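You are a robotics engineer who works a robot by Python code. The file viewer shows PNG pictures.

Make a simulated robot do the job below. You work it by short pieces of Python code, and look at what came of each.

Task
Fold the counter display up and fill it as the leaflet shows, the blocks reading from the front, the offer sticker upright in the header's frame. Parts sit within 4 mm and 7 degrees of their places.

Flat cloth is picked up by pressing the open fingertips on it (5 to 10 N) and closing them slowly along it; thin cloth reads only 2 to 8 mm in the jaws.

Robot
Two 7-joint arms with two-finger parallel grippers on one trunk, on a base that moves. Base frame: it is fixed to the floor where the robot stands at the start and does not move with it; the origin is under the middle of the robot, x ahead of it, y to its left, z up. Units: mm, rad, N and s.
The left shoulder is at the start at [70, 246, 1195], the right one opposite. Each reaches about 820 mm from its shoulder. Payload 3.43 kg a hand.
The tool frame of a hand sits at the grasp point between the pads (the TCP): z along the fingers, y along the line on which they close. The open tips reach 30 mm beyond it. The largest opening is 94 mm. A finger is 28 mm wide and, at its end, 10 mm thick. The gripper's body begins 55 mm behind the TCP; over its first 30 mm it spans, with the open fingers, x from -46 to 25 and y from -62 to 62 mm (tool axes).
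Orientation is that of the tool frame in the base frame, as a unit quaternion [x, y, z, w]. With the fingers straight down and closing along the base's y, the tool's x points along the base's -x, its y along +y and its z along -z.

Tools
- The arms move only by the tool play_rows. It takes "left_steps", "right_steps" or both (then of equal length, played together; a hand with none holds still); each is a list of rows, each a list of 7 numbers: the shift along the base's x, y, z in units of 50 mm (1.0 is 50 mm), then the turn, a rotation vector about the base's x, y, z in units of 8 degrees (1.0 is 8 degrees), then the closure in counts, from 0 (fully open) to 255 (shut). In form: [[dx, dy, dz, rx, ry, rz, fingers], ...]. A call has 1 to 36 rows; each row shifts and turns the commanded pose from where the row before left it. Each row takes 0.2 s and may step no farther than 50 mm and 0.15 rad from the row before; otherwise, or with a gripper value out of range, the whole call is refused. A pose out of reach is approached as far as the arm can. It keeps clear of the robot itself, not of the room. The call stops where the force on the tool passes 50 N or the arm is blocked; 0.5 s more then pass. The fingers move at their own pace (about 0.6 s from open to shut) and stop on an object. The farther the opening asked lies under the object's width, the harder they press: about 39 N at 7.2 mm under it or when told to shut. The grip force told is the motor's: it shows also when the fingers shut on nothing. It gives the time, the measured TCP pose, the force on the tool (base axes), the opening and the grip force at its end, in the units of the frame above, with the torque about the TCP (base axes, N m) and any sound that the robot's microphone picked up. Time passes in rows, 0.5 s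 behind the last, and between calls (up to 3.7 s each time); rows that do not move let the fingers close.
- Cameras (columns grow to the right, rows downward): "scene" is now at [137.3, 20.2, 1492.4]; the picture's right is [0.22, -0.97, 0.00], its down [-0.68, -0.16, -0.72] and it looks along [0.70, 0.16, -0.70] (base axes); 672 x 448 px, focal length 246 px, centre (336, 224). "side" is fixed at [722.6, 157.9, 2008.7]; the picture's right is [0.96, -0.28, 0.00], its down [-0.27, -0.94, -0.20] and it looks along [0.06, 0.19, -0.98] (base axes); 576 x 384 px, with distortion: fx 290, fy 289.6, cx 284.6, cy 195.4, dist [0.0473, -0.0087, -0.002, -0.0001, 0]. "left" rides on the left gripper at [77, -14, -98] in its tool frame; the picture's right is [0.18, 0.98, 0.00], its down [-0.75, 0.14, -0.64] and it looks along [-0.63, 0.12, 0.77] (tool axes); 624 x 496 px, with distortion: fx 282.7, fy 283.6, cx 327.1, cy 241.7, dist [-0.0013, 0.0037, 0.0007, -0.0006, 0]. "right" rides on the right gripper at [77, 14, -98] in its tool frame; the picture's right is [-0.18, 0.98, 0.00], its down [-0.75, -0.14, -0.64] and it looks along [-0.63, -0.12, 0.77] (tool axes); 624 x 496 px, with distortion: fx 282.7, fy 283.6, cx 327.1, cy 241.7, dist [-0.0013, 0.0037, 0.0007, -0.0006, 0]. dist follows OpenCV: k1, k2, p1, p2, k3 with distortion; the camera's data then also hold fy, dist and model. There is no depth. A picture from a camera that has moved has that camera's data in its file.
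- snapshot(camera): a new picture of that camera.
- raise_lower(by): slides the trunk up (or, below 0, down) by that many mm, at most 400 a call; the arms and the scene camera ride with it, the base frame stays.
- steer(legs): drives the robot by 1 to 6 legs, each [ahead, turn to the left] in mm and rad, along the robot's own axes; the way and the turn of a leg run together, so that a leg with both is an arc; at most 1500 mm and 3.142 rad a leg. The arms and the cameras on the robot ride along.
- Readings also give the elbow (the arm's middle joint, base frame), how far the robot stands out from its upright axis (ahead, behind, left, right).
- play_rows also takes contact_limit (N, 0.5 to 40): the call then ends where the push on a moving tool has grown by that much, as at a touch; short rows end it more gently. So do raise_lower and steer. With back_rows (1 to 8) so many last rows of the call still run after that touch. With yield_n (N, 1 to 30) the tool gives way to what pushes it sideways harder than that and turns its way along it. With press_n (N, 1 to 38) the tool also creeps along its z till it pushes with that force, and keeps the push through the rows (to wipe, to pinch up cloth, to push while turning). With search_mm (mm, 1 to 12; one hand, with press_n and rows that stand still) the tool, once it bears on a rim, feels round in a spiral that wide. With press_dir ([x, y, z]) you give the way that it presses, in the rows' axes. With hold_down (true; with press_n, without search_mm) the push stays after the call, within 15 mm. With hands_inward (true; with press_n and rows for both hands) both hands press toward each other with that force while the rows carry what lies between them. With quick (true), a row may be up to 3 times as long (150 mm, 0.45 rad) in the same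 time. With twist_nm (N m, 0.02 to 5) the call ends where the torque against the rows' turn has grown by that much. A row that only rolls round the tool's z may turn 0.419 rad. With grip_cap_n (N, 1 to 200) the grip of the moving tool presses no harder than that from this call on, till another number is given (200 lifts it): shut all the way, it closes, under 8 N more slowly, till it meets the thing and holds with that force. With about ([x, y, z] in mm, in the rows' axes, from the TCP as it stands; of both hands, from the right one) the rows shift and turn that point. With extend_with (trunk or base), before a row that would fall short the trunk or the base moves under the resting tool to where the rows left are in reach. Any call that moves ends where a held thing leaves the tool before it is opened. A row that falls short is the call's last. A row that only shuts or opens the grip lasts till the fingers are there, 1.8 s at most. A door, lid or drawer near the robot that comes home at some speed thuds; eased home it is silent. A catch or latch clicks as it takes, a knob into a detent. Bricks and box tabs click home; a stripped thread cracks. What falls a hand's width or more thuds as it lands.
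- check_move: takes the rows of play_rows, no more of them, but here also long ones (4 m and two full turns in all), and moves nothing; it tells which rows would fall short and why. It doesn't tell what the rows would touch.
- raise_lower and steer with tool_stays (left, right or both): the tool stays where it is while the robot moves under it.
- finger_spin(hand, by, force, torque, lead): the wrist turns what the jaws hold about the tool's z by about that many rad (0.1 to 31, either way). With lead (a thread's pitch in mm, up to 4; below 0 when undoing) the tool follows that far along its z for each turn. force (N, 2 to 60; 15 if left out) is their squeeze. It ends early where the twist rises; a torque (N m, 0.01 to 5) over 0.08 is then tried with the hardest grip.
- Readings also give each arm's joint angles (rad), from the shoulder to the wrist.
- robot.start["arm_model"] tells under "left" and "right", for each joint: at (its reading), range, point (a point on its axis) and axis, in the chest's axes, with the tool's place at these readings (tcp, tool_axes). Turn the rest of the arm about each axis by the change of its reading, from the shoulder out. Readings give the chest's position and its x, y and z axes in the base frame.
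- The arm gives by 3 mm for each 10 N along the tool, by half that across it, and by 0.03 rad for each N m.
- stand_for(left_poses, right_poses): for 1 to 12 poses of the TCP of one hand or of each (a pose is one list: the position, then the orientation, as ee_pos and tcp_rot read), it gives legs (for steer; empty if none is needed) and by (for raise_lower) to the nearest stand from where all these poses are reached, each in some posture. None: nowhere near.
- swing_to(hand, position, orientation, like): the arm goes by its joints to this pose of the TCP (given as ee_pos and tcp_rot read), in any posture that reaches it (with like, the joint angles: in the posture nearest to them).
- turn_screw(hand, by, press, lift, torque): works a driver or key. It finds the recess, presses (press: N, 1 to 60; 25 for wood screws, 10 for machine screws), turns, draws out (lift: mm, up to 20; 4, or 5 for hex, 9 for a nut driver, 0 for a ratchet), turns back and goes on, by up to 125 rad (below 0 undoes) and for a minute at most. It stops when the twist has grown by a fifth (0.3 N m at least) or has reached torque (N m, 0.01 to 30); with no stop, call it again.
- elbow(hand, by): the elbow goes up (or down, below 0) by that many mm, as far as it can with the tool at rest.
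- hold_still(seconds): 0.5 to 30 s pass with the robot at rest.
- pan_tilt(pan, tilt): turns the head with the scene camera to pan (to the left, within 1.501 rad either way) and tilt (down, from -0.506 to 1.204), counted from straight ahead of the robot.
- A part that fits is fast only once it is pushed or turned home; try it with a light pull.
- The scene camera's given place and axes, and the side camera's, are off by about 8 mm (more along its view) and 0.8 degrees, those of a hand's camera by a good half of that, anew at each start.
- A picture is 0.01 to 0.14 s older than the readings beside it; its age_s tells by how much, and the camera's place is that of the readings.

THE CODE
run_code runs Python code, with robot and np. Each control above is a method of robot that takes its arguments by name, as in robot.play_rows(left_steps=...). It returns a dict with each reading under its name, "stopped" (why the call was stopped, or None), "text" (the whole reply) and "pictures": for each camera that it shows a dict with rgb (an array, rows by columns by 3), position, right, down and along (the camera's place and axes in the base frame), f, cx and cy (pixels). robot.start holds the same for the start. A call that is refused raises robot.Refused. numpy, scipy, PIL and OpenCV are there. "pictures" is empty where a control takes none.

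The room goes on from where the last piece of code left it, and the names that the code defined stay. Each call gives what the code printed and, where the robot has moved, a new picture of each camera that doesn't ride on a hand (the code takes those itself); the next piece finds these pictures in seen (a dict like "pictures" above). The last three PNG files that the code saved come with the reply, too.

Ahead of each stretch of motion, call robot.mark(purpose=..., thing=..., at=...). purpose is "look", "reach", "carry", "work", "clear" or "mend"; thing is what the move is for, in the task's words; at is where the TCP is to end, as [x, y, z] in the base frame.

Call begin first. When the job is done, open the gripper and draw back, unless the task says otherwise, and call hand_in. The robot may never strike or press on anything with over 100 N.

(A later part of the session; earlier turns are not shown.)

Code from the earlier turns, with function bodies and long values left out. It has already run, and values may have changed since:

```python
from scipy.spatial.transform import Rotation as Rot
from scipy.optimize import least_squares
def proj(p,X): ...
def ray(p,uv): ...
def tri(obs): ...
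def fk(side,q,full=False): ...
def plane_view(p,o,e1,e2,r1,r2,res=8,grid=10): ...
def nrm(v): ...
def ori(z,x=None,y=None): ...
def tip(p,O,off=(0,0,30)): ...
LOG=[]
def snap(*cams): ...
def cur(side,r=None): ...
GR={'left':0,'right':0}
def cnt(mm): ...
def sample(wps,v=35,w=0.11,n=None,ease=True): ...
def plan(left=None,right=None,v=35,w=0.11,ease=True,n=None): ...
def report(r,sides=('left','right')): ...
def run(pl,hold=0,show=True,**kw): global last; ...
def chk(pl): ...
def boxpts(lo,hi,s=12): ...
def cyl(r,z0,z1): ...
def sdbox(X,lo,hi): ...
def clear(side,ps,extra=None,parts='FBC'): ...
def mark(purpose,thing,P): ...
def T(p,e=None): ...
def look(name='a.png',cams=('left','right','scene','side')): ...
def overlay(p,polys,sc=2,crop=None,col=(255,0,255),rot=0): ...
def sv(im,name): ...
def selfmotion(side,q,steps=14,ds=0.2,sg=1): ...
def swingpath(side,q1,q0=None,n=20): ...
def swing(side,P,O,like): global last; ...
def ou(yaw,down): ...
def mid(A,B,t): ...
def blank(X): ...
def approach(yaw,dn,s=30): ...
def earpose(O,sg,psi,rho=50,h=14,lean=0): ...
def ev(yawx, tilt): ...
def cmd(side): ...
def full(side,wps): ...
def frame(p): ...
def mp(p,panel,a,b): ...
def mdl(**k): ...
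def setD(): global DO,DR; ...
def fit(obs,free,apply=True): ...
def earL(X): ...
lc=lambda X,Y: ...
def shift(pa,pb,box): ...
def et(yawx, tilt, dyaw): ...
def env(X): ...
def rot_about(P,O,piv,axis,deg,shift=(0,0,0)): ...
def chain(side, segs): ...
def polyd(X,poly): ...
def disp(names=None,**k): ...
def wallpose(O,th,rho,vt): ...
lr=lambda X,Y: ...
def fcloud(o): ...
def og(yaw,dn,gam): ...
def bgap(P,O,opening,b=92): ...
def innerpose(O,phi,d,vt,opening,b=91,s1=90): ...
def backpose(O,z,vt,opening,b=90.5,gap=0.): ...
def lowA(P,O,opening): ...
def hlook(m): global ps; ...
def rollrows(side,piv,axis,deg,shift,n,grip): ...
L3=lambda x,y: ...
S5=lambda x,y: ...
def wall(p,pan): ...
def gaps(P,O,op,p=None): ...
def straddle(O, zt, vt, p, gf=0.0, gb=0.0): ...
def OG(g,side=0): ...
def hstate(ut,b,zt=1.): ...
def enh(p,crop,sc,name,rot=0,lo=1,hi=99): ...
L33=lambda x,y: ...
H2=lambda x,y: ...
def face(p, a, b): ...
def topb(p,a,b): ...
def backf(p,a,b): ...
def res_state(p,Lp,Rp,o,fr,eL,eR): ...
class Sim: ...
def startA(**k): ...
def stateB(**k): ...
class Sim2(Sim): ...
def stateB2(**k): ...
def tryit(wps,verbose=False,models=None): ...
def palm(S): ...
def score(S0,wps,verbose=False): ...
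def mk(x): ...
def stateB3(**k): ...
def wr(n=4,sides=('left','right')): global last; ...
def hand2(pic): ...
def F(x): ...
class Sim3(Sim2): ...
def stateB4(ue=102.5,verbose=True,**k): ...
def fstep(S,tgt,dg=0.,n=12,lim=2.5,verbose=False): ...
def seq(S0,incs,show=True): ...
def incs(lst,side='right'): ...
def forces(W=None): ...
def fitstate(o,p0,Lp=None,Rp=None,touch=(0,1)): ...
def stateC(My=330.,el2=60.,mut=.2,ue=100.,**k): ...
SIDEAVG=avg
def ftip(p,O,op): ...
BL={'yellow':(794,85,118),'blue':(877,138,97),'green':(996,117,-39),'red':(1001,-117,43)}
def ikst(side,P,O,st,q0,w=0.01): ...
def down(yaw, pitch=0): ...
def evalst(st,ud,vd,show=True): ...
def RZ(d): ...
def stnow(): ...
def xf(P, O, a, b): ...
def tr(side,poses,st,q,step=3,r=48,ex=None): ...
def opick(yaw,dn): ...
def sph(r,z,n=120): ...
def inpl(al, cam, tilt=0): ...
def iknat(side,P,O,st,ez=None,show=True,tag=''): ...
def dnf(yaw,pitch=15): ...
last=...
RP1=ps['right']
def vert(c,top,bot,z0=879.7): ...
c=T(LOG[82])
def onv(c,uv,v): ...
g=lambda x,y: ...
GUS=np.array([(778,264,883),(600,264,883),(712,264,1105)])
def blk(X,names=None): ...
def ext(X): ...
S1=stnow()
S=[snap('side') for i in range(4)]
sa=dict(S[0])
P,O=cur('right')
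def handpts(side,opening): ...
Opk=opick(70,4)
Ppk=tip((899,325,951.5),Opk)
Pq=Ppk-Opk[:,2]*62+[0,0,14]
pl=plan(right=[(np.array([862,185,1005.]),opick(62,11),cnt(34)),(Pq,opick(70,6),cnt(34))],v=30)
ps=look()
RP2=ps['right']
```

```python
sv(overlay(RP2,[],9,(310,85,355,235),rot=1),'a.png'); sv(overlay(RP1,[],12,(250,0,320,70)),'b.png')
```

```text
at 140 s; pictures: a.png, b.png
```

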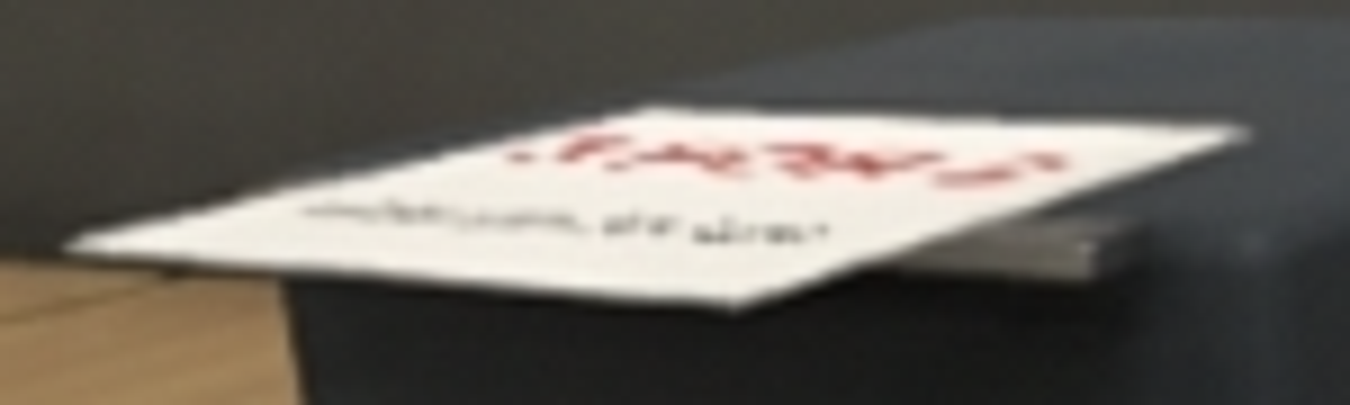

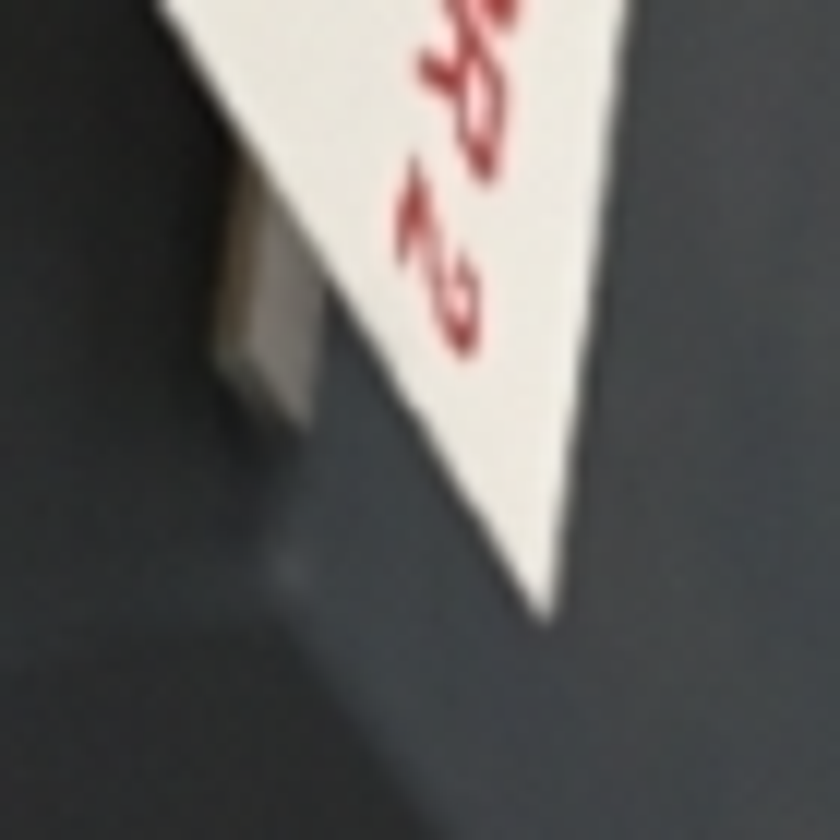

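```python
f2=lambda x,y:np.array([310+(405-y)/9,85+x/9]); f1=lambda x,y:np.array([250+x/12,y/12])
c1,c2,cs=T(RP1),T(RP2),T(SIDEAVG)
def stk(x):
    u,v,z,yaw,w,hh,pit=x; R=Rot.from_euler('ZY',[yaw,pit],degrees=True).as_matrix()
    return np.array([[u,v,z]])+np.array([[hh/2,w/2,0],[hh/2,-w/2,0],[-hh/2,-w/2,0],[-hh/2,w/2,0]])@R.T   # TL TR BR BL
def lnr(c,A,B,uv):
    a,b=proj(c,[A,B]); d=nrm(b-a); return d[0]*(uv[1]-a[1])-d[1]*(uv[0]-a[0])
sd=proj(cs,[[956.5,382.5,950],[956,307,950],[891.5,307,950],[892.5,383,950]])
def G(x):
    C=stk(x); r=list((proj(c2,C)-[f2(650,107),f2(1250,129),f2(737,308),f2(58,247)]).ravel())
    r+=list(proj(c1,C[1])[0]-f1(548,622))+[lnr(c1,C[0],C[1],f1(628,5)),lnr(c1,C[1],C[2],f1(160,5))]
    return np.r_[r,(proj(cs,C)-sd).ravel()*.7]
s=least_squares(G,[925,345,951,0,75,65,0]); print(s.x.round(2).tolist(),s.fun); STK=stk(s.x); print(STK)
print('plate',tri([(c1,f1(245,362)),(c2,f2(1088,242))]))
```

```text
[923.95, 344.98, 954.51, -0.45, 76.87, 65.73, -0.74] [-0.1  0.2  0.4  2.3 -0.1  0.3 -0.7 -0.1 -0.1 -1.9 -0.7 -1.1  0.  -0.5  0.1 -0.3 -0.1 -0.2 -0.3 -0.3]
[[957.1 383.2 954.9]
 [956.5 306.3 954.9]
 [890.8 306.8 954.1]
 [891.4 383.7 954.1]]
plate (array([918.5, 296.4, 952.6]), [array([ 0.3, -2.5]), array([-0.7,  2.5])])
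at 140 s; pictures: none, as the robot has not moved
```

```python
Opk=opick(70,2); Ppk=tip((900,324,954),Opk); clear('right',[(Ppk,Opk,cnt(24))],ext)
pl=plan(right=[(Ppk-Opk[:,2]*28+[0,0,1],Opk,cnt(28)),(Ppk,Opk,cnt(22))],v=16)
r=run(pl,contact_limit=6); ps=look(); RP3=ps['right']; sv(overlay(RP3,[STK],5,(240,90,400,300),rot=1),'c.png')
P,O=cur('right'); sv(overlay(ps['side'],[STK,[P+O@np.array([x,11,z]) for x,z in((-14,30),(14,30),(14,-50),(-14,-50))]],14,(245,110,305,175)),'a.png')
```

```text
right clearance {('F', 'table'): (46.9, 0), ('F', 'disp'): (2.0, 0), ('B', 'table'): (28.6, 0), ('B', 'foot'): (43.8, 0), ('B', 'blocks'): (8.2, 0), ('B', 'disp'): (52.6, 0), ('C', 'blocks'): (52.4, 0), ('C', 'gus'): (23.8, 0)}
t 143.3 stopped: None
  left TCP [ 473.2  273.7 1096.6] tip [ 492.4  250.8 1094. ] z [0.641, -0.762, -0.087] x [0.056, -0.066, 0.996] F [ 0.7 -0.3 -0.2] M [0.01, -0.04, 0.01] open 26.0 gf 0.0 q [0.81, 1.07, 2.04, 2.36, 2.21, 0.48, -1.27]
  right TCP [889.7 293.5 954.8] tip [899.9 321.7 953.7] z [0.341, 0.939, -0.035] x [-0.94, 0.341, 0.003] F [ 0.2 -0.6 -0.9] M [0.01, -0.01, 0.03] open 22.6 gf 0.0 q [1.53, 0.86, 0.92, 1.41, -1.68, 0.75, 1.39]
  >> right joints allow a turn about the tool's z of: [1.571, -4.363]
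at 143 s; pictures: scene, side, c.png, a.png
```

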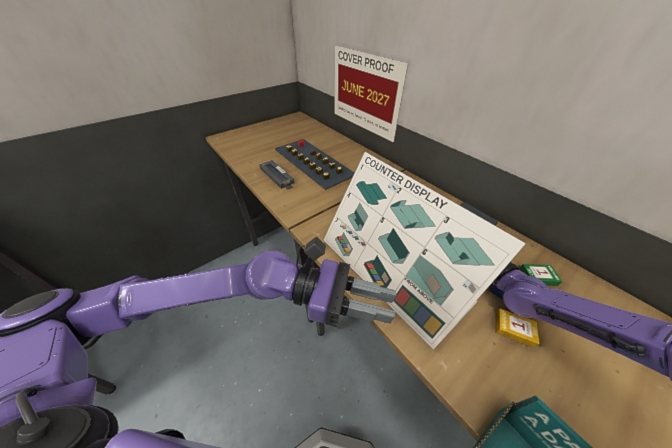

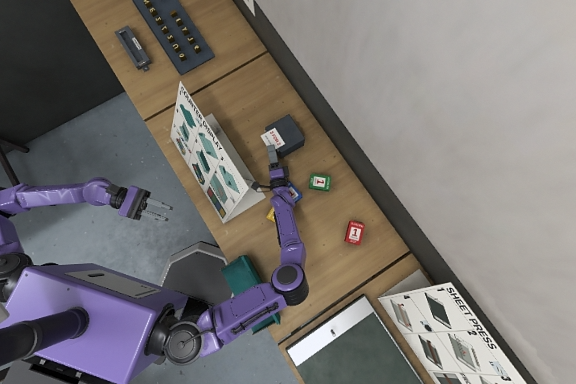

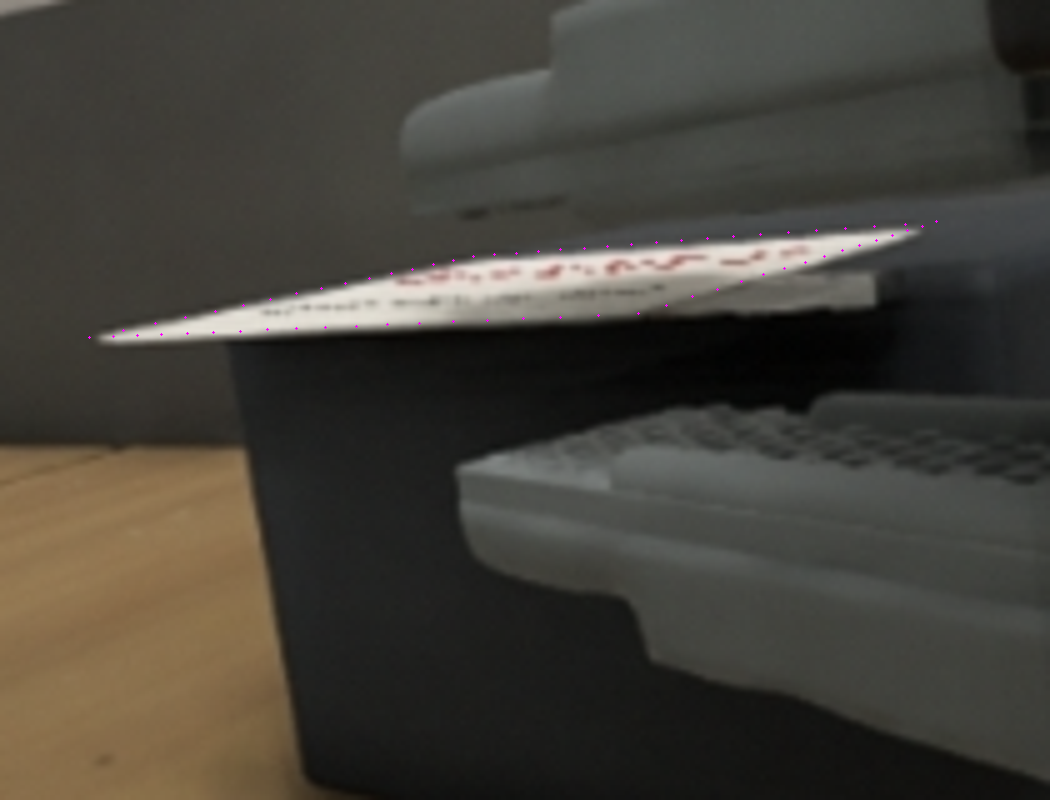

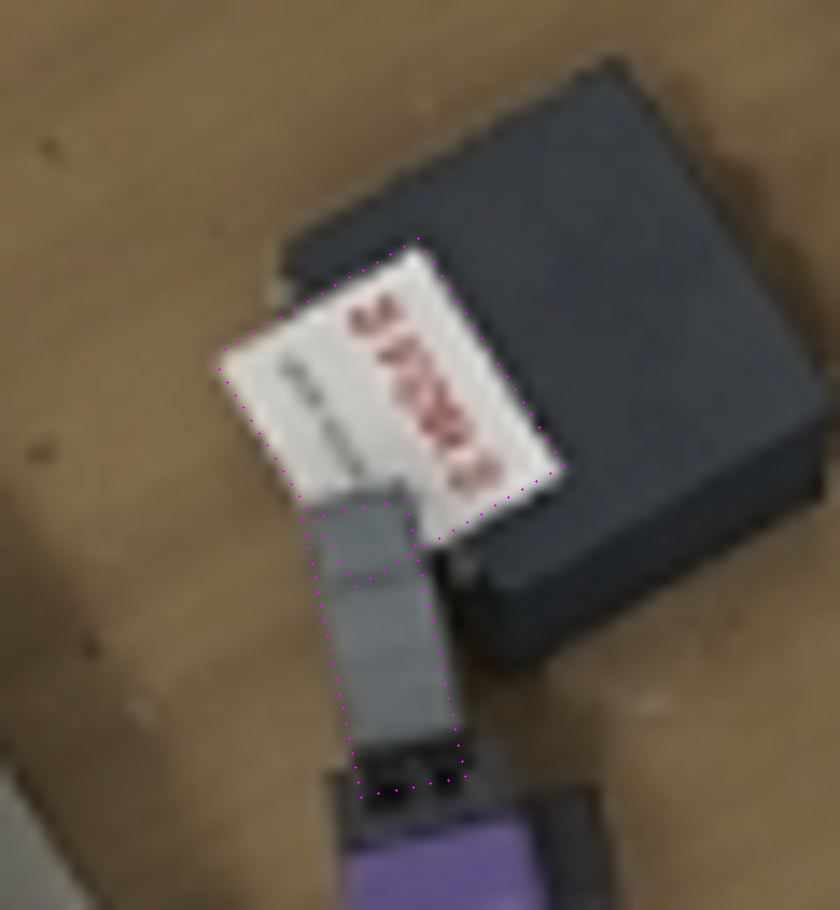

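```python
P,O=cur('right')
mark('work','offer sticker (peel off the dispenser)',P+[-32,-18,14])
r=run({'right':[(P,O,GR['right']),(P,O,255)]},hold=1)
P,O=cur('right'); PG,OG_=P.copy(),O.copy()
r=run({'right':[(P+np.array(d,float),O,255) for d in[(0,0,0),(-4,0,1.5),(-10,-1,4),(-18,-5,8),(-26,-12,12)]]},contact_limit=15)
ps=look(); RP4=ps['right']; P,O=cur('right'); SK=(STK-PG)@OG_; sv(overlay(RP4,[SK@O.T+P],5,(240,90,400,300),rot=1),'c.png')
sv(overlay(ps['side'],[SK@O.T+P],14,(245,110,305,175)),'a.png')
```

```text
t 144.1 stopped: None
  left TCP [ 473.2  273.6 1096.6] tip [ 492.5  250.7 1094. ] z [0.641, -0.762, -0.087] x [0.056, -0.066, 0.996] F [-0.3  0.6  0.1] M [0.02, 0.06, 0.01] open 26.0 gf 0.1 q [0.81, 1.07, 2.04, 2.36, 2.21, 0.48, -1.27]
  right TCP [889.8 293.3 954.4] tip [900.  321.5 953.3] z [0.34, 0.94, -0.036] x [-0.94, 0.34, 0.004] F [-0.6 -1.6 -0.1] M [0.05, 0.07, -0.03] open 2.8 gf 38.7 q [1.53, 0.86, 0.92, 1.41, -1.68, 0.75, 1.39]
  >> left_mean force: [-0.16, -0.03, -0.2]
  >> right_mean force: [-0.08, -0.68, 0.09]
  >> right joints allow a turn about the tool's z of: [1.571, -4.363]
t 145.9 stopped: None
  left TCP [ 473.   273.6 1096.6] tip [ 492.3  250.8 1094. ] z [0.641, -0.762, -0.087] x [0.056, -0.066, 0.996] F [ 0.3 -1.4 -0.5] M [0.03, -0.02, 0.01] open 26.0 gf 0.1 q [0.81, 1.07, 2.04, 2.36, 2.21, 0.49, -1.28]
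  right TCP [863.6 282.7 966.9] tip [873.8 310.9 965.8] z [0.342, 0.939, -0.035] x [-0.939, 0.343, 0.001] F [-0.1 -0.2 -0.2] M [-0.02, 0.01, 0.0] open 0.1 gf 36.1 q [1.54, 0.96, 0.96, 1.57, -1.61, 0.71, 1.25]
  >> right joints allow a turn about the tool's z of: [1.745, -4.189]
at 146 s; pictures: scene, side, c.png, a.png
```

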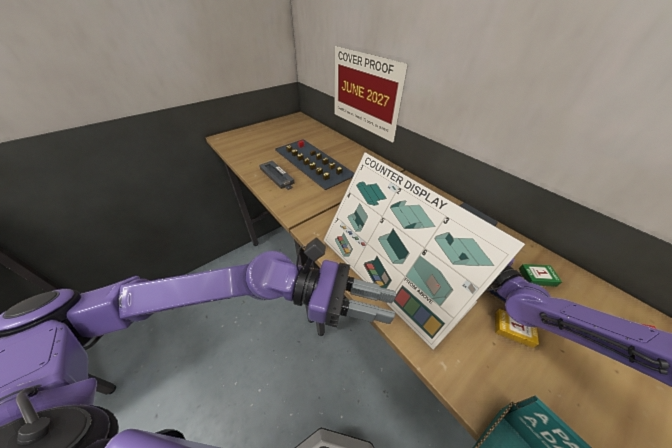

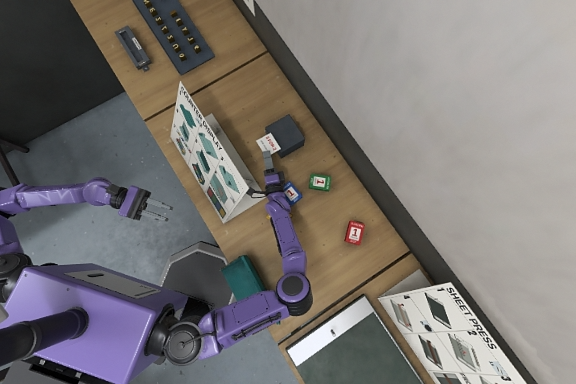

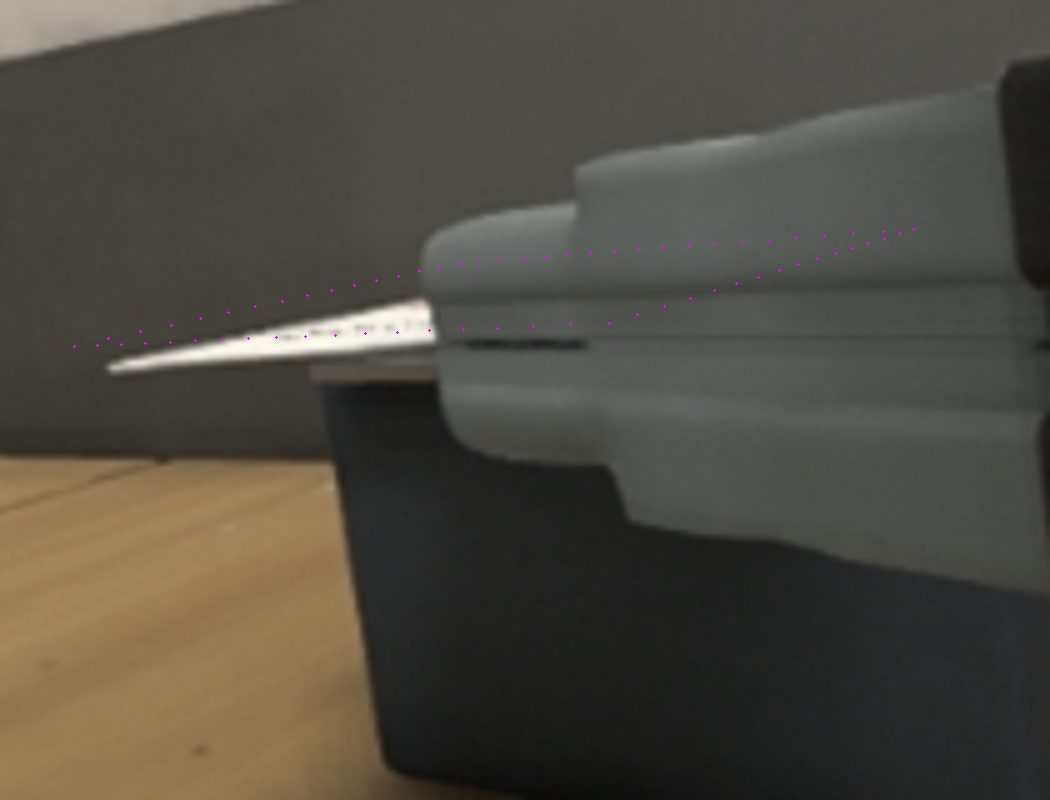

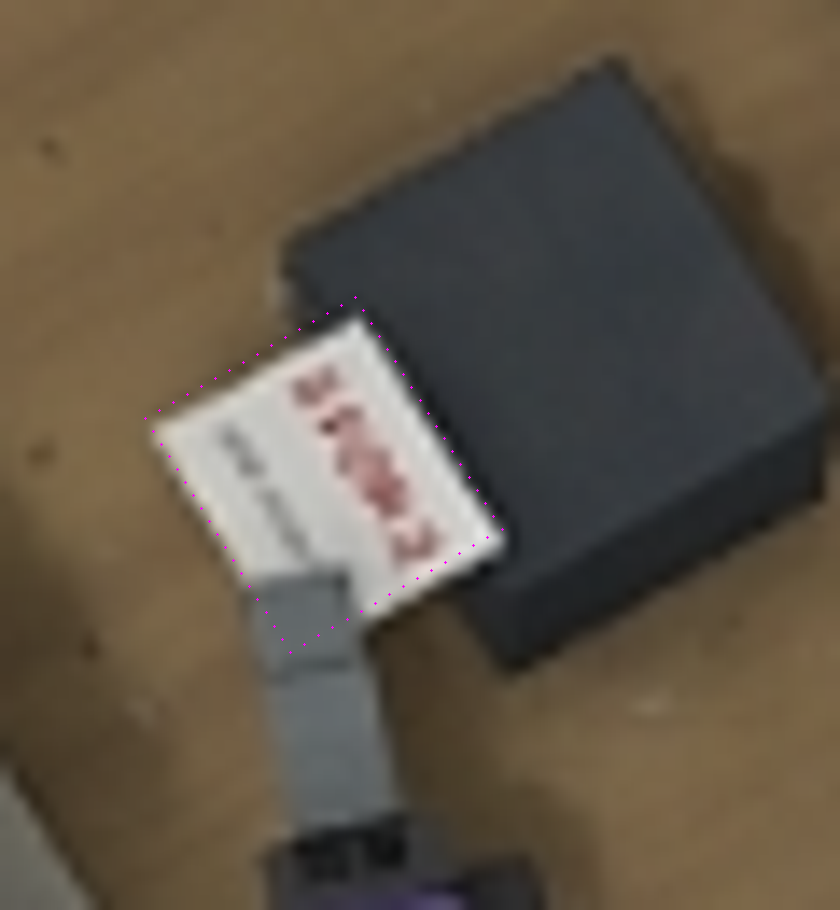

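```python
SK[:,1]=0; SK[:,2]-=2; print(SK)
Otr=opick(62,14); Ptr=np.array([835,105,1075.])
pl=plan(right=[(np.array([852,215,995.]),opick(70,5)),(Ptr,Otr)],v=38)
clear('right',pl['right'],ext); q=tr('right',pl['right'],S1,last['right_joint angles'],r=42)
S2=(S1[0],S1[1],0,0)
clear('right',[xf(Ptr,Otr,S1,(S1[0],S1[1],a,0))+(255,) for a in np.linspace(40,0,9)],ext)
Orh=inpl(125,90); Prh=np.array([560,-128,1105.]); C=SK@Orh.T+Prh; print(C)
sol=iknat('right',Prh,Orh,S2,1170,tag='hand'); qh=[x for x in sol if x[5]<0][0]
out=[]
for t in np.linspace(0,1,13):
    p,o_,pts,ax=fk('right',q+(qh-q)*t,True); ch=np.array([S2[0],S2[1],1196]); out.append((p+ch,o_,255)); 
    if round(t*12)%2==0: print((p+ch).round(),o_[:,2].round(2),(SK@o_.T+p+ch)[:,2].min().round())
clear('right',out,ext)
```

```text
[[-32.7   0.  105.3]
 [-58.3   0.   32.9]
 [  3.7   0.   11.1]
 [ 29.3   0.   83.5]]
right clearance {('F', 'disp'): (28.7, 0), ('B', 'table'): (40.5, 0), ('B', 'foot'): (36.5, 0), ('B', 'blocks'): (16.9, 0), ('B', 'gus'): (56.2, 0), ('C', 'gus'): (31.1, 0), ('C', 'board'): (45.5, 3)}
   0 [1.54, 0.97, 0.96, 1.57, -1.61, 0.71, 1.25] e0 m0.94 d483 elbow [ 703. -148. 1173.] wrist [798. 104. 974.]
   3 [1.68, 1.26, 0.91, 1.82, -1.7, 0.54, 1.33] e0 m0.70 d432 elbow [ 677. -227. 1190.] wrist [ 787.   36. 1013.]
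   6 [1.82, 1.68, 1.0, 2.1, -1.64, 0.08, 1.42] e0 m0.41 d364 elbow [ 602. -319. 1179.] wrist [ 761.  -37. 1088.]
   8 [1.99, 1.84, 0.96, 2.19, -1.8, -0.17, 1.69] e0 m0.32 d341 elbow [ 570. -339. 1160.] wrist [ 748.  -58. 1121.]
   links {'table': (53, 0), 'foot': (70, 0), 'blocks': (29, 0)} max dq 0.25
right clearance {}
[[ 560.   -23.  1071.4]
 [ 560.   -67.7 1133.9]
 [ 560.  -121.1 1095.6]
 [ 560.   -76.4 1033.1]]
hand [2.78, 1.68, 0.45, 2.35, -0.47, -1.27, -0.63] m0.16 d297 elbow [ 295. -485. 1170.]
hand [2.78, 1.68, 0.45, 2.35, 1.97, 1.27, 1.81] m0.16 d298 elbow [ 295. -485. 1170.]
[ 724. -310. 1075.] [ 0.9  0.4 -0.2] 1049.0
[ 717. -278. 1070.] [ 0.8  0.4 -0.3] 1034.0
[ 702. -242. 1068.] [ 0.7  0.5 -0.4] 1019.0
[ 677. -206. 1071.] [ 0.6  0.6 -0.5] 1011.0
[ 644. -173. 1078.] [ 0.4  0.7 -0.6] 1011.0
[ 604. -146. 1090.] [ 0.2  0.8 -0.6] 1019.0
[ 560. -128. 1105.] [-0.   0.8 -0.6] 1033.0
right clearance {('F', 'display'): (59.7, 9)}
at 146 s; pictures: none, as the robot has not moved
```

```python
Otr=opick(60,4); Ptr=np.array([838,118,1075.])
pl=plan(right=[(np.array([852,215,995.]),opick(69,3)),(Ptr,Otr)],v=38)
clear('right',pl['right'],ext); q=tr('right',pl['right'],S1,last['right_joint angles'],r=42)
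Prh=np.array([580,-55,1120.]); C=SK@Orh.T+Prh
sol=iknat('right',Prh,Orh,S2,1215,tag='hand'); qh=[x for x in sol if x[5]<0][0]
def hand_grip(C,lean,off,depth):
    up_=nrm(C[0]+C[1]-C[2]-C[3]); lf=nrm(C[0]+C[3]-C[1]-C[2]); z=-up_*np.cos(np.radians(lean))-lf*np.sin(np.radians(lean))
    O=ori(z,x=-lf); return tip((C[0]+C[1])/2+lf*off-up_*depth,O),O
Plh,Olh=hand_grip(C,10,6,13); print(Plh,Olh)
Pl,Ol=xf(*cur('left'),S1,S2); print(Pl)
tr('left',sample([(Pl,Ol,0),(Plh-Olh[:,2]*45,Olh,0),(Plh,Olh,0)],30),S2,last['left_joint angles'])
for t in np.linspace(0,1,7):
    p,o_,pts,ax=fk('right',q+(qh-q)*t,True); ch=np.array([S2[0],S2[1],1196]); X=SK@o_.T+p+ch; print((p+ch).round(),o_[:,2].round(2),X[:,2].min().round(),np.linalg.norm(X-(Pl+Ol[:,2]*30),axis=1).min().round())
```

```text
right clearance {('F', 'disp'): (28.7, 0), ('B', 'table'): (40.5, 0), ('B', 'foot'): (36.5, 0), ('B', 'blocks'): (16.9, 0), ('B', 'gus'): (56.2, 0), ('C', 'gus'): (31.1, 0), ('C', 'board'): (46.0, 3)}
   0 [1.54, 0.97, 0.96, 1.57, -1.61, 0.71, 1.25] e0 m0.94 d483 elbow [ 703. -148. 1173.] wrist [798. 104. 974.]
   3 [1.66, 1.29, 0.92, 1.84, -1.68, 0.58, 1.28] e0 m0.67 d426 elbow [ 672. -235. 1188.] wrist [ 781.   28. 1011.]
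   6 [1.75, 1.7, 1.03, 2.14, -1.42, 0.28, 1.08] e0 m0.38 d355 elbow [ 598. -322. 1179.] wrist [ 748.  -40. 1078.]
   7 [1.74, 1.74, 1.08, 2.17, -1.3, 0.25, 0.98] e0 m0.34 d346 elbow [ 588. -330. 1179.] wrist [ 743.  -46. 1088.]
   links {'table': (53, 0), 'foot': (70, 0), 'blocks': (29, 0)} max dq 0.16
hand [1.82, 1.34, 1.42, 2.32, -0.54, -0.99, -0.57] m0.19 d306 elbow [ 369. -471. 1215.]
hand [1.82, 1.34, 1.43, 2.32, 2.07, 0.99, 2.04] m0.19 d306 elbow [ 369. -471. 1215.]
[ 580.    47.7 1118.1] [[ 0.  -1.  -0. ]
 [-0.4  0.  -0.9]
 [ 0.9  0.  -0.4]]
[ 554.    51.  1096.2]
   0 [0.81, 1.08, 2.05, 2.36, 2.21, 0.49, -1.27] e0 m0.15 d295 elbow [ 402.  539. 1095.] wrist [ 553.  240. 1113.]
   3 [1.1, 1.16, 2.01, 2.36, 2.02, 0.7, -0.98] e0 m0.16 d296 elbow [ 407.  552. 1144.] wrist [ 570.  261. 1183.]
   6 [1.26, 1.03, 1.91, 2.3, 1.77, 0.8, -0.74] e0 m0.21 d312 elbow [ 445.  530. 1153.] wrist [ 580.  227. 1205.]
   7 [1.27, 1.0, 1.89, 2.29, 1.74, 0.78, -0.71] e0 m0.22 d314 elbow [ 451.  525. 1151.] wrist [ 580.  219. 1200.]
   links {} max dq 0.12
[ 735. -302. 1075.] [ 0.9  0.3 -0.1] 1067.0 366.0
[ 733. -250. 1081.] [ 0.9  0.5 -0.2] 1060.0 315.0
[ 720. -198. 1089.] [ 0.7  0.6 -0.3] 1053.0 260.0
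[ 697. -151. 1097.] [ 0.6  0.7 -0.3] 1048.0 205.0
[ 664. -110. 1105.] [ 0.4  0.8 -0.4] 1046.0 150.0
[ 624.  -77. 1113.] [ 0.2  0.8 -0.5] 1046.0 98.0
[ 580.  -55. 1120.] [ 0.   0.8 -0.6] 1048.0 39.0
at 146 s; pictures: none, as the robot has not moved
```

```python
Plp,Olp=xf(Plh-Olh[:,2]*60,Olh,S2,S1)
pl=plan(right=[(np.array([852,215,995.]),opick(69,3)),(Ptr,Otr)],left=[(Plp,Olp,cnt(24))],v=38); chk(pl)
mark('carry','offer sticker',Prh)
r=run(pl)
ps=look(); P,O=cur('right'); sv(overlay(ps['side'],[SK@O.T+P],10,(245,140,325,220)),'a.png')
if not r['stopped']:
    st=stnow(); last=robot.steer(legs=[[0,float(np.radians(-st[2]))]]); report(last); print(stnow())
```

```text
7 rows: every row is in reach
t 147.8 stopped: None
  left TCP [ 460.7  329.1 1145.9] tip [ 478.   308.2 1133. ] z [0.577, -0.694, -0.43] x [0.276, -0.33, 0.903] F [0.3 1.  0.1] M [-0.02, -0.01, -0.02] open 24.3 gf 0.0 q [1.26, 1.18, 2.0, 2.32, 1.96, 0.9, -0.92]
  right TCP [ 838.   117.2 1075.8] tip [ 853.   143.1 1073.8] z [0.5, 0.864, -0.068] x [-0.866, 0.501, -0.002] F [-0.2 -0.8  0.3] M [-0.0, 0.02, -0.02] open 0.1 gf 36.5 q [1.83, 1.75, 0.98, 2.17, -1.28, 0.24, 0.95]
  >> left joints allow a turn about the tool's z of: [2.094, -4.014]
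  >> right joints allow a turn about the tool's z of: [5.236, -4.014]
t 150.4 stopped: None
  left TCP [ 580.7  101.1 1145. ] tip [ 580.6   74.  1132.1] z [-0.004, -0.903, -0.43] x [-0.001, -0.43, 0.903] F [-0.1  0.3 -1.1] M [-0.03, 0.02, -0.01] open 24.3 gf 0.1 q [1.26, 1.18, 2.0, 2.32, 1.96, 0.9, -0.92]
  right TCP [ 734.2 -301.7 1073.9] tip [ 762.3 -291.4 1071.9] z [0.937, 0.342, -0.068] x [-0.343, 0.94, -0.001] F [ 0.4  0.2 -0.8] M [0.01, 0.04, 0.0] open 0.1 gf 35.9 q [1.83, 1.75, 0.98, 2.17, -1.28, 0.24, 0.95]
(np.float64(207.2960799346843), np.float64(49.60670563253499), np.float64(-0.13231211038929783), np.float64(1.5999999999996817))
at 150 s; pictures: scene, side, a.png
```

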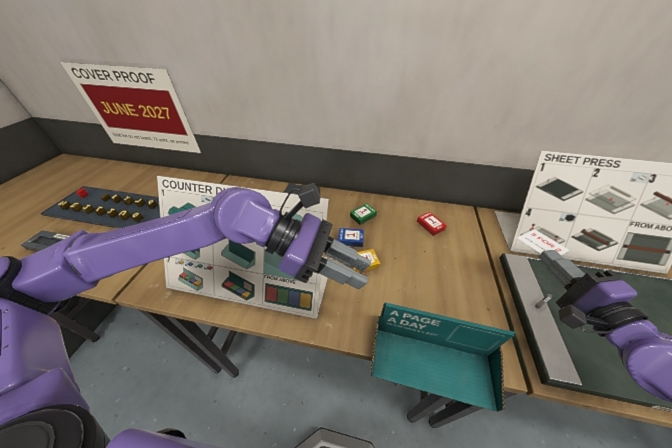

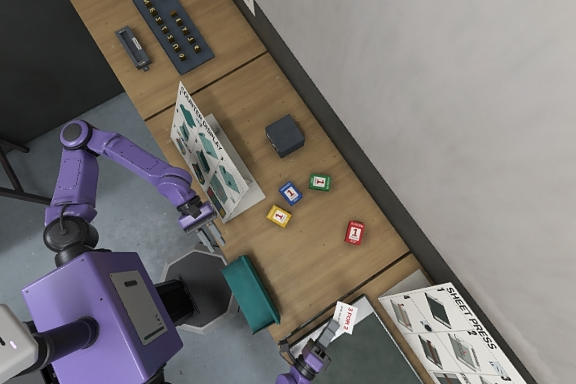

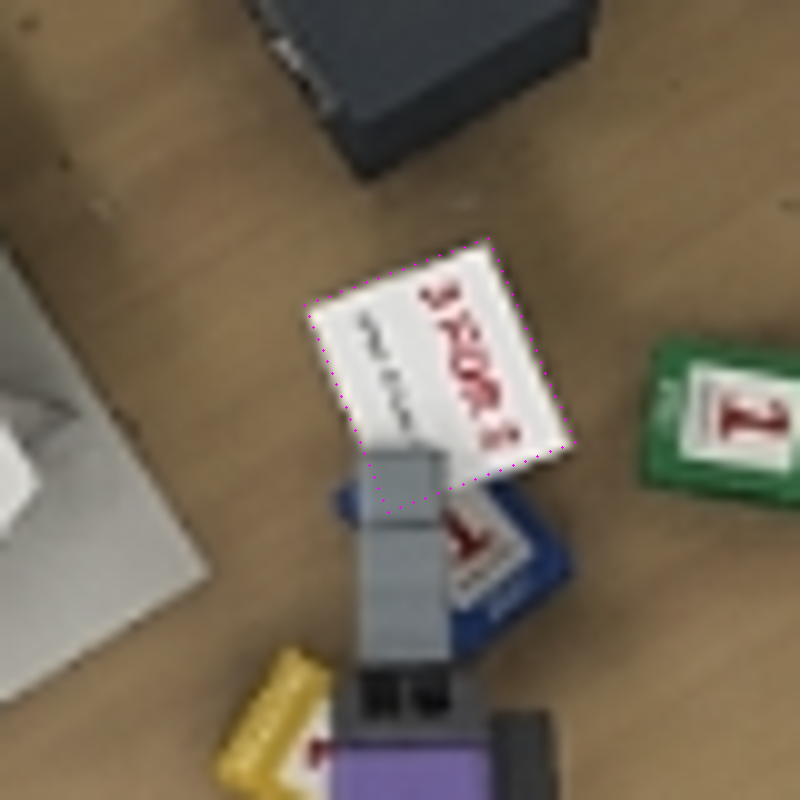

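```python
S2=stnow()
swing('right',Prh,Orh,qh)
ps=look(); P,O=cur('right'); C=SK@O.T+P
sv(overlay(ps['scene'],[C],8,(310,210,440,330)),'a.png'); sv(overlay(ps['left'],[C],2),'b.png'); sv(overlay(ps['right'],[C],2),'c.png')
```

```text
t 153.3 stopped: None
  left TCP [ 580.9  101.2 1144.9] tip [ 580.8   74.2 1132. ] z [-0.004, -0.903, -0.43] x [-0.001, -0.43, 0.903] F [ 0.5 -0.4  0.1] M [-0.02, 0.01, 0.04] open 24.3 gf 0.1 q [1.26, 1.18, 2.0, 2.32, 1.96, 0.9, -0.92]
  right TCP [ 580.4  -54.9 1118.7] tip [ 580.3  -30.3 1101.5] z [-0.004, 0.819, -0.573] x [0.006, -0.573, -0.819] F [-0.9  0.7  0.7] M [0.01, 0.02, 0.0] open 0.1 gf 36.8 q [1.91, 1.33, 1.34, 2.32, -0.52, -0.98, -0.6]
at 153 s; pictures: scene, side, a.png, b.png, c.png
```

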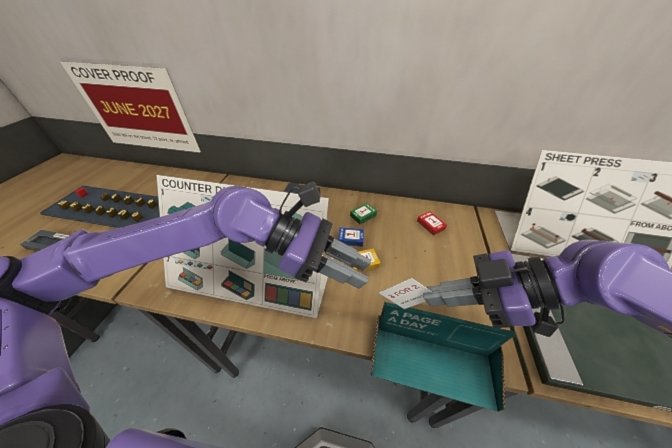

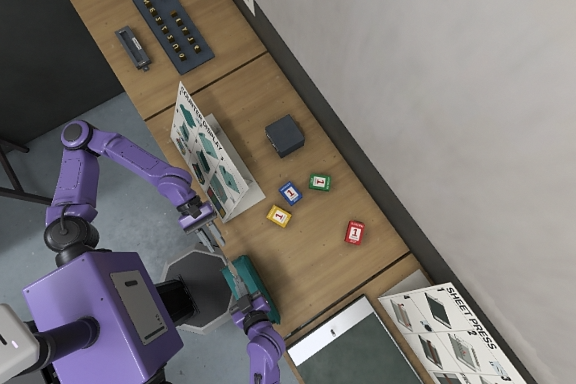

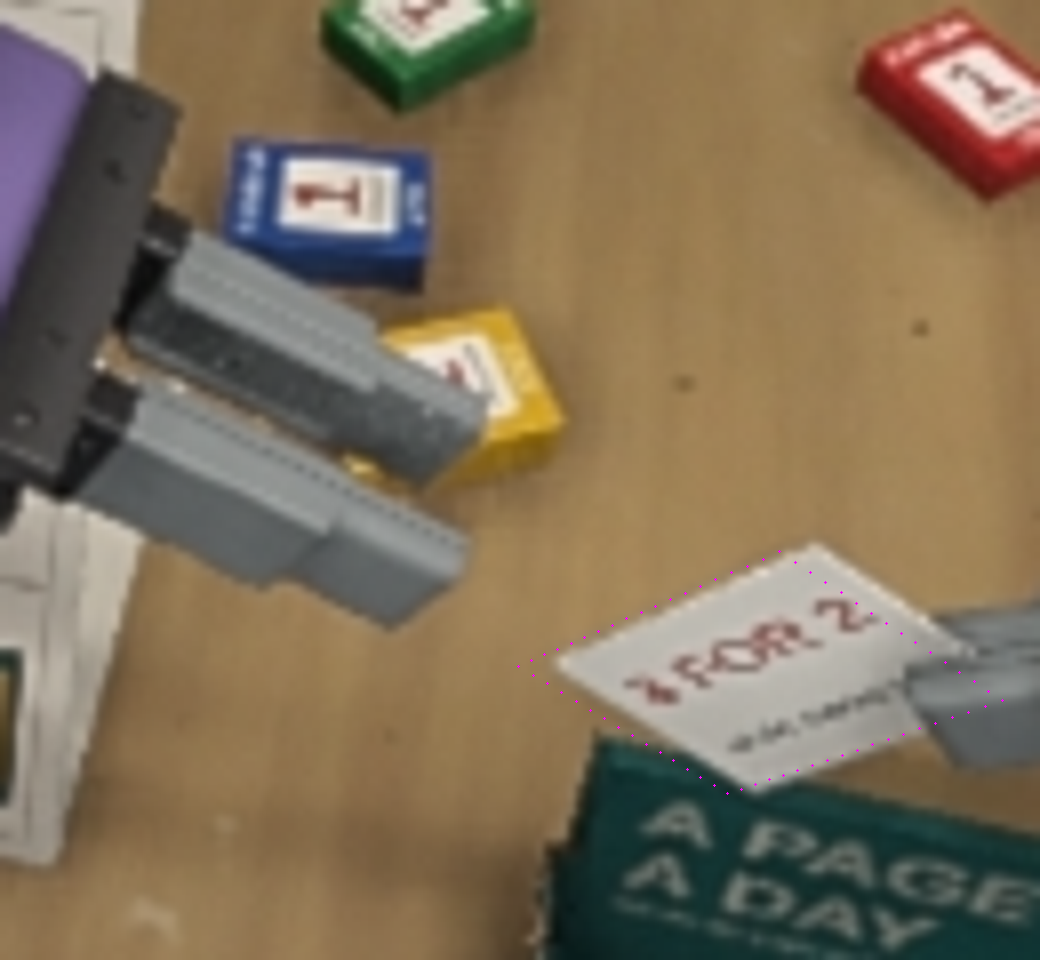

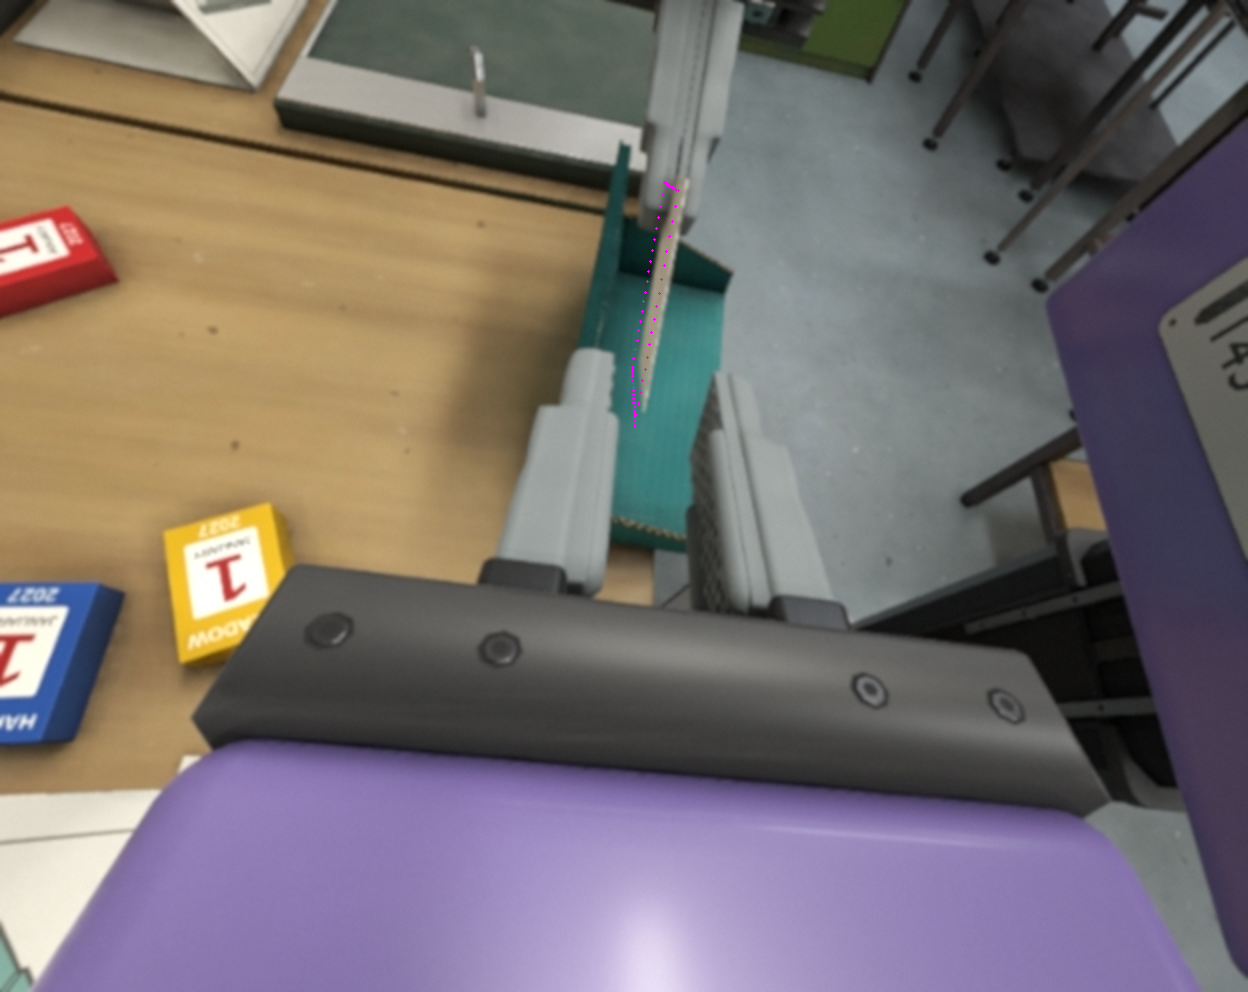

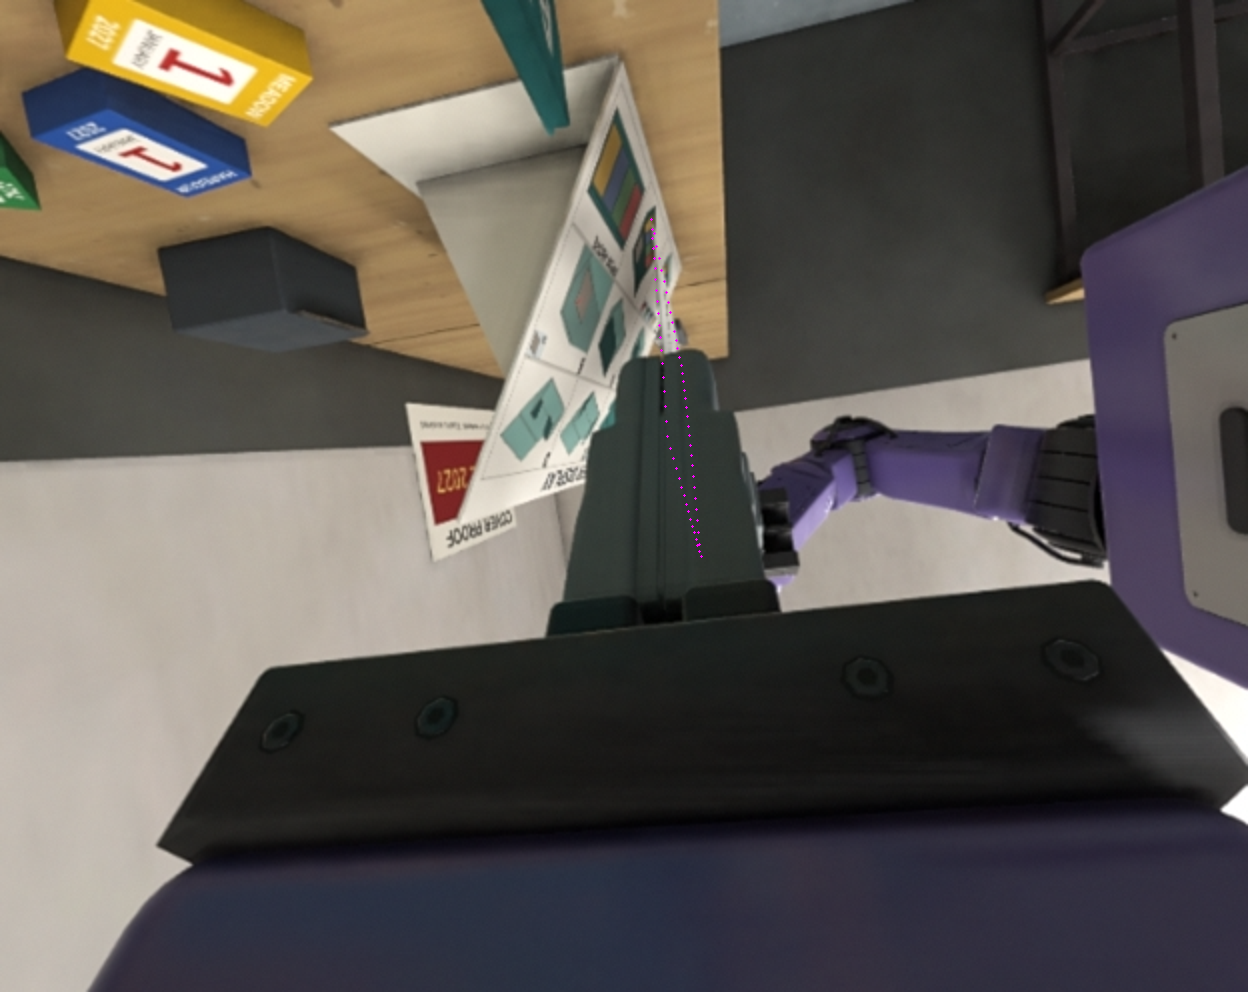

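```python
def fpolys(side,r=None):
    P,O=cur(side,r); op=(r or last)[side+'_opening']; out=[]
    for sg in(1,-1):
        out.append([P+O@np.array([x,sg*op/2,z]) for x,z in((-14,30),(14,30),(14,-40),(-14,-40))])
        out.append([P+O@np.array([x,sg*(op/2+y),z]) for x,y,z in((-14,13.5,5),(14,13.5,5),(14,17,-40),(-14,17,-40))])
    return out
S=[snap('scene') for i in range(3)]; sc=dict(S[0]); sc['rgb']=np.mean([p['rgb'] for p in S],0).astype(np.uint8)
sv(overlay(sc,[C]+fpolys('left')+fpolys('right'),8,(320,235,480,325)),'a.png'); sv(overlay(ps['left'],[C]+fpolys('left')+fpolys('right'),4,(240,0,420,310)),'b.png')
```

```text
at 153 s; pictures: a.png, b.png
```

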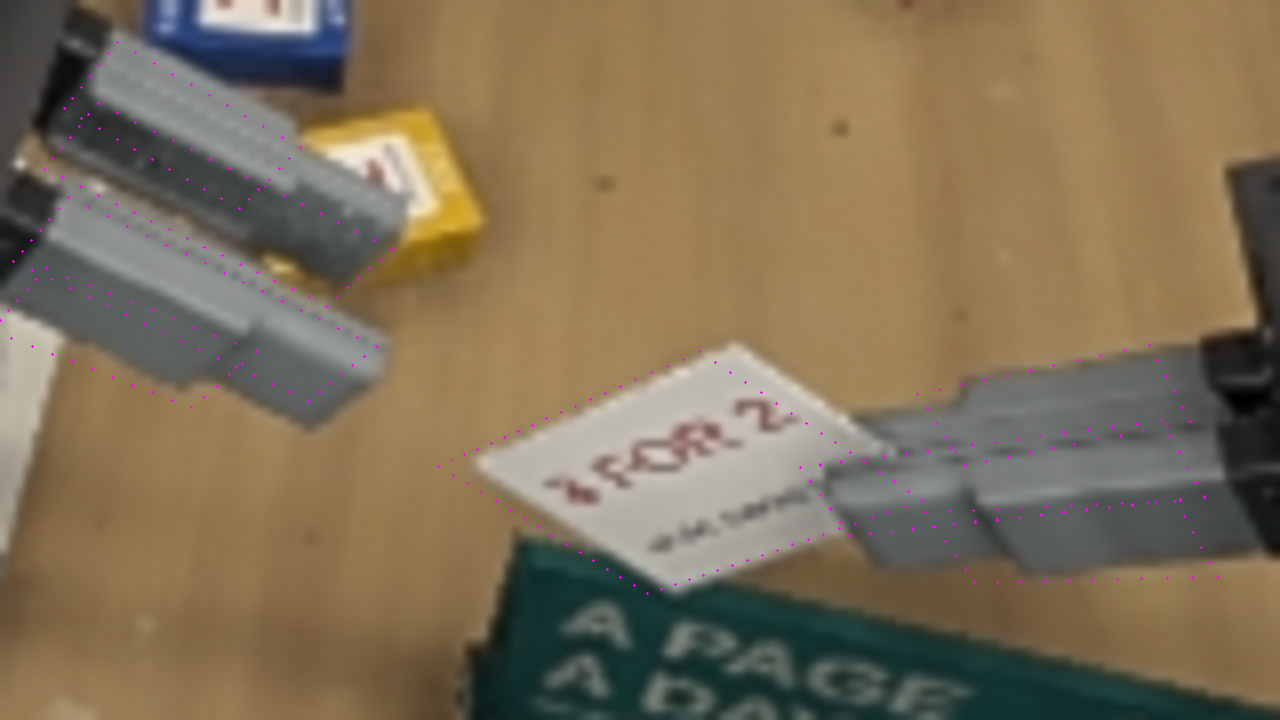

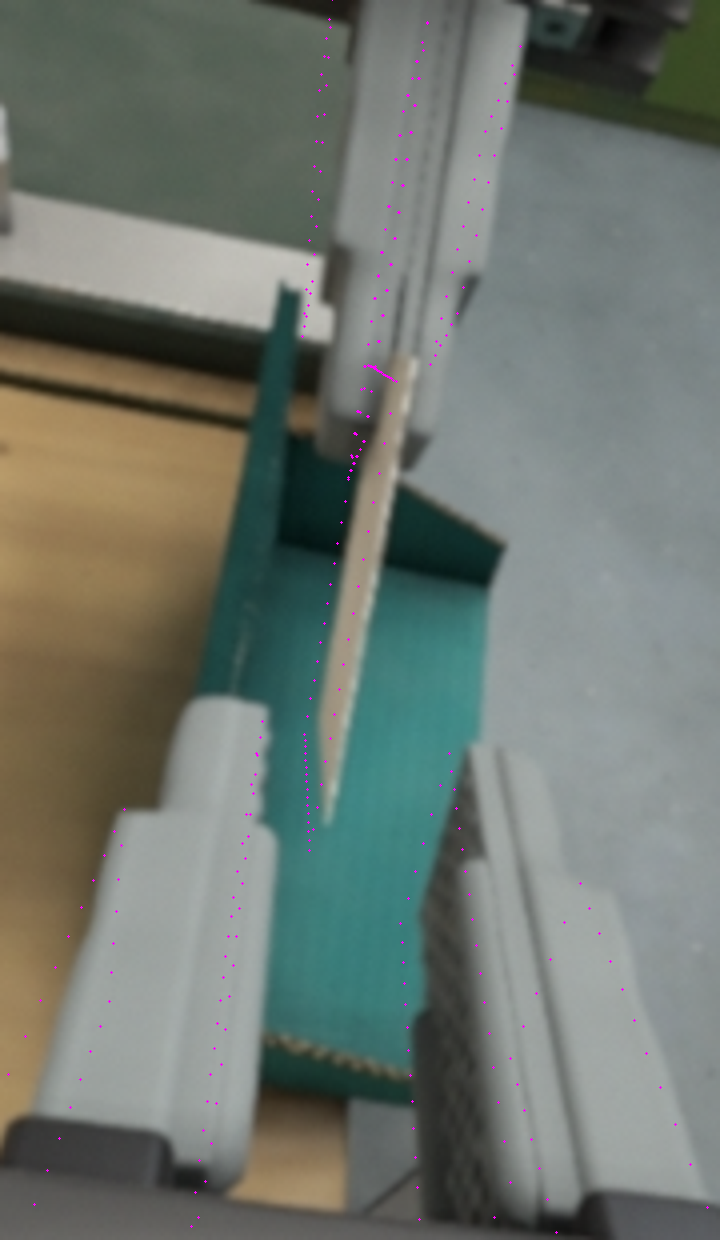

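```python
Cc=C+[-1,-4.5,2]
Plh,Olh=hand_grip(Cc,10,4,14); print(Plh,cur('left')[0])
mark('reach','offer sticker (take its top edge)',Plh)
r=run(plan(left=[(Plh,Olh,cnt(16))],v=16))
ps=look(); S=[snap('scene') for i in range(3)]; sc=dict(S[0]); sc['rgb']=np.mean([p['rgb'] for p in S],0).astype(np.uint8)
sv(overlay(sc,[Cc]+fpolys('left'),12,(350,255,450,325)),'a.png'); sv(overlay(ps['left'],[Cc]+fpolys('left'),4,(240,0,420,310)),'b.png')
```

```text
[ 578.8   41.3 1119.9] [ 580.9  101.2 1144.9]
t 155.0 stopped: None
  left TCP [ 580.2   41.4 1119.6] tip [ 580.2   14.3 1106.7] z [0.002, -0.903, -0.43] x [0.003, -0.43, 0.903] F [0.  0.4 0.2] M [-0.0, 0.02, 0.0] open 17.0 gf 0.0 q [1.3, 0.99, 1.87, 2.3, 1.73, 0.76, -0.67]
  right TCP [ 579.6  -55.4 1119.3] tip [ 579.6  -30.8 1102.1] z [0.0, 0.819, -0.574] x [0.003, -0.574, -0.819] F [-0.   0.6 -0.5] M [-0.01, 0.02, -0.01] open 0.1 gf 36.4 q [1.91, 1.34, 1.34, 2.32, -0.52, -0.98, -0.6]
  >> left joints allow a turn about the tool's z of: [2.269, -4.363]
at 155 s; pictures: scene, side, a.png, b.png
```

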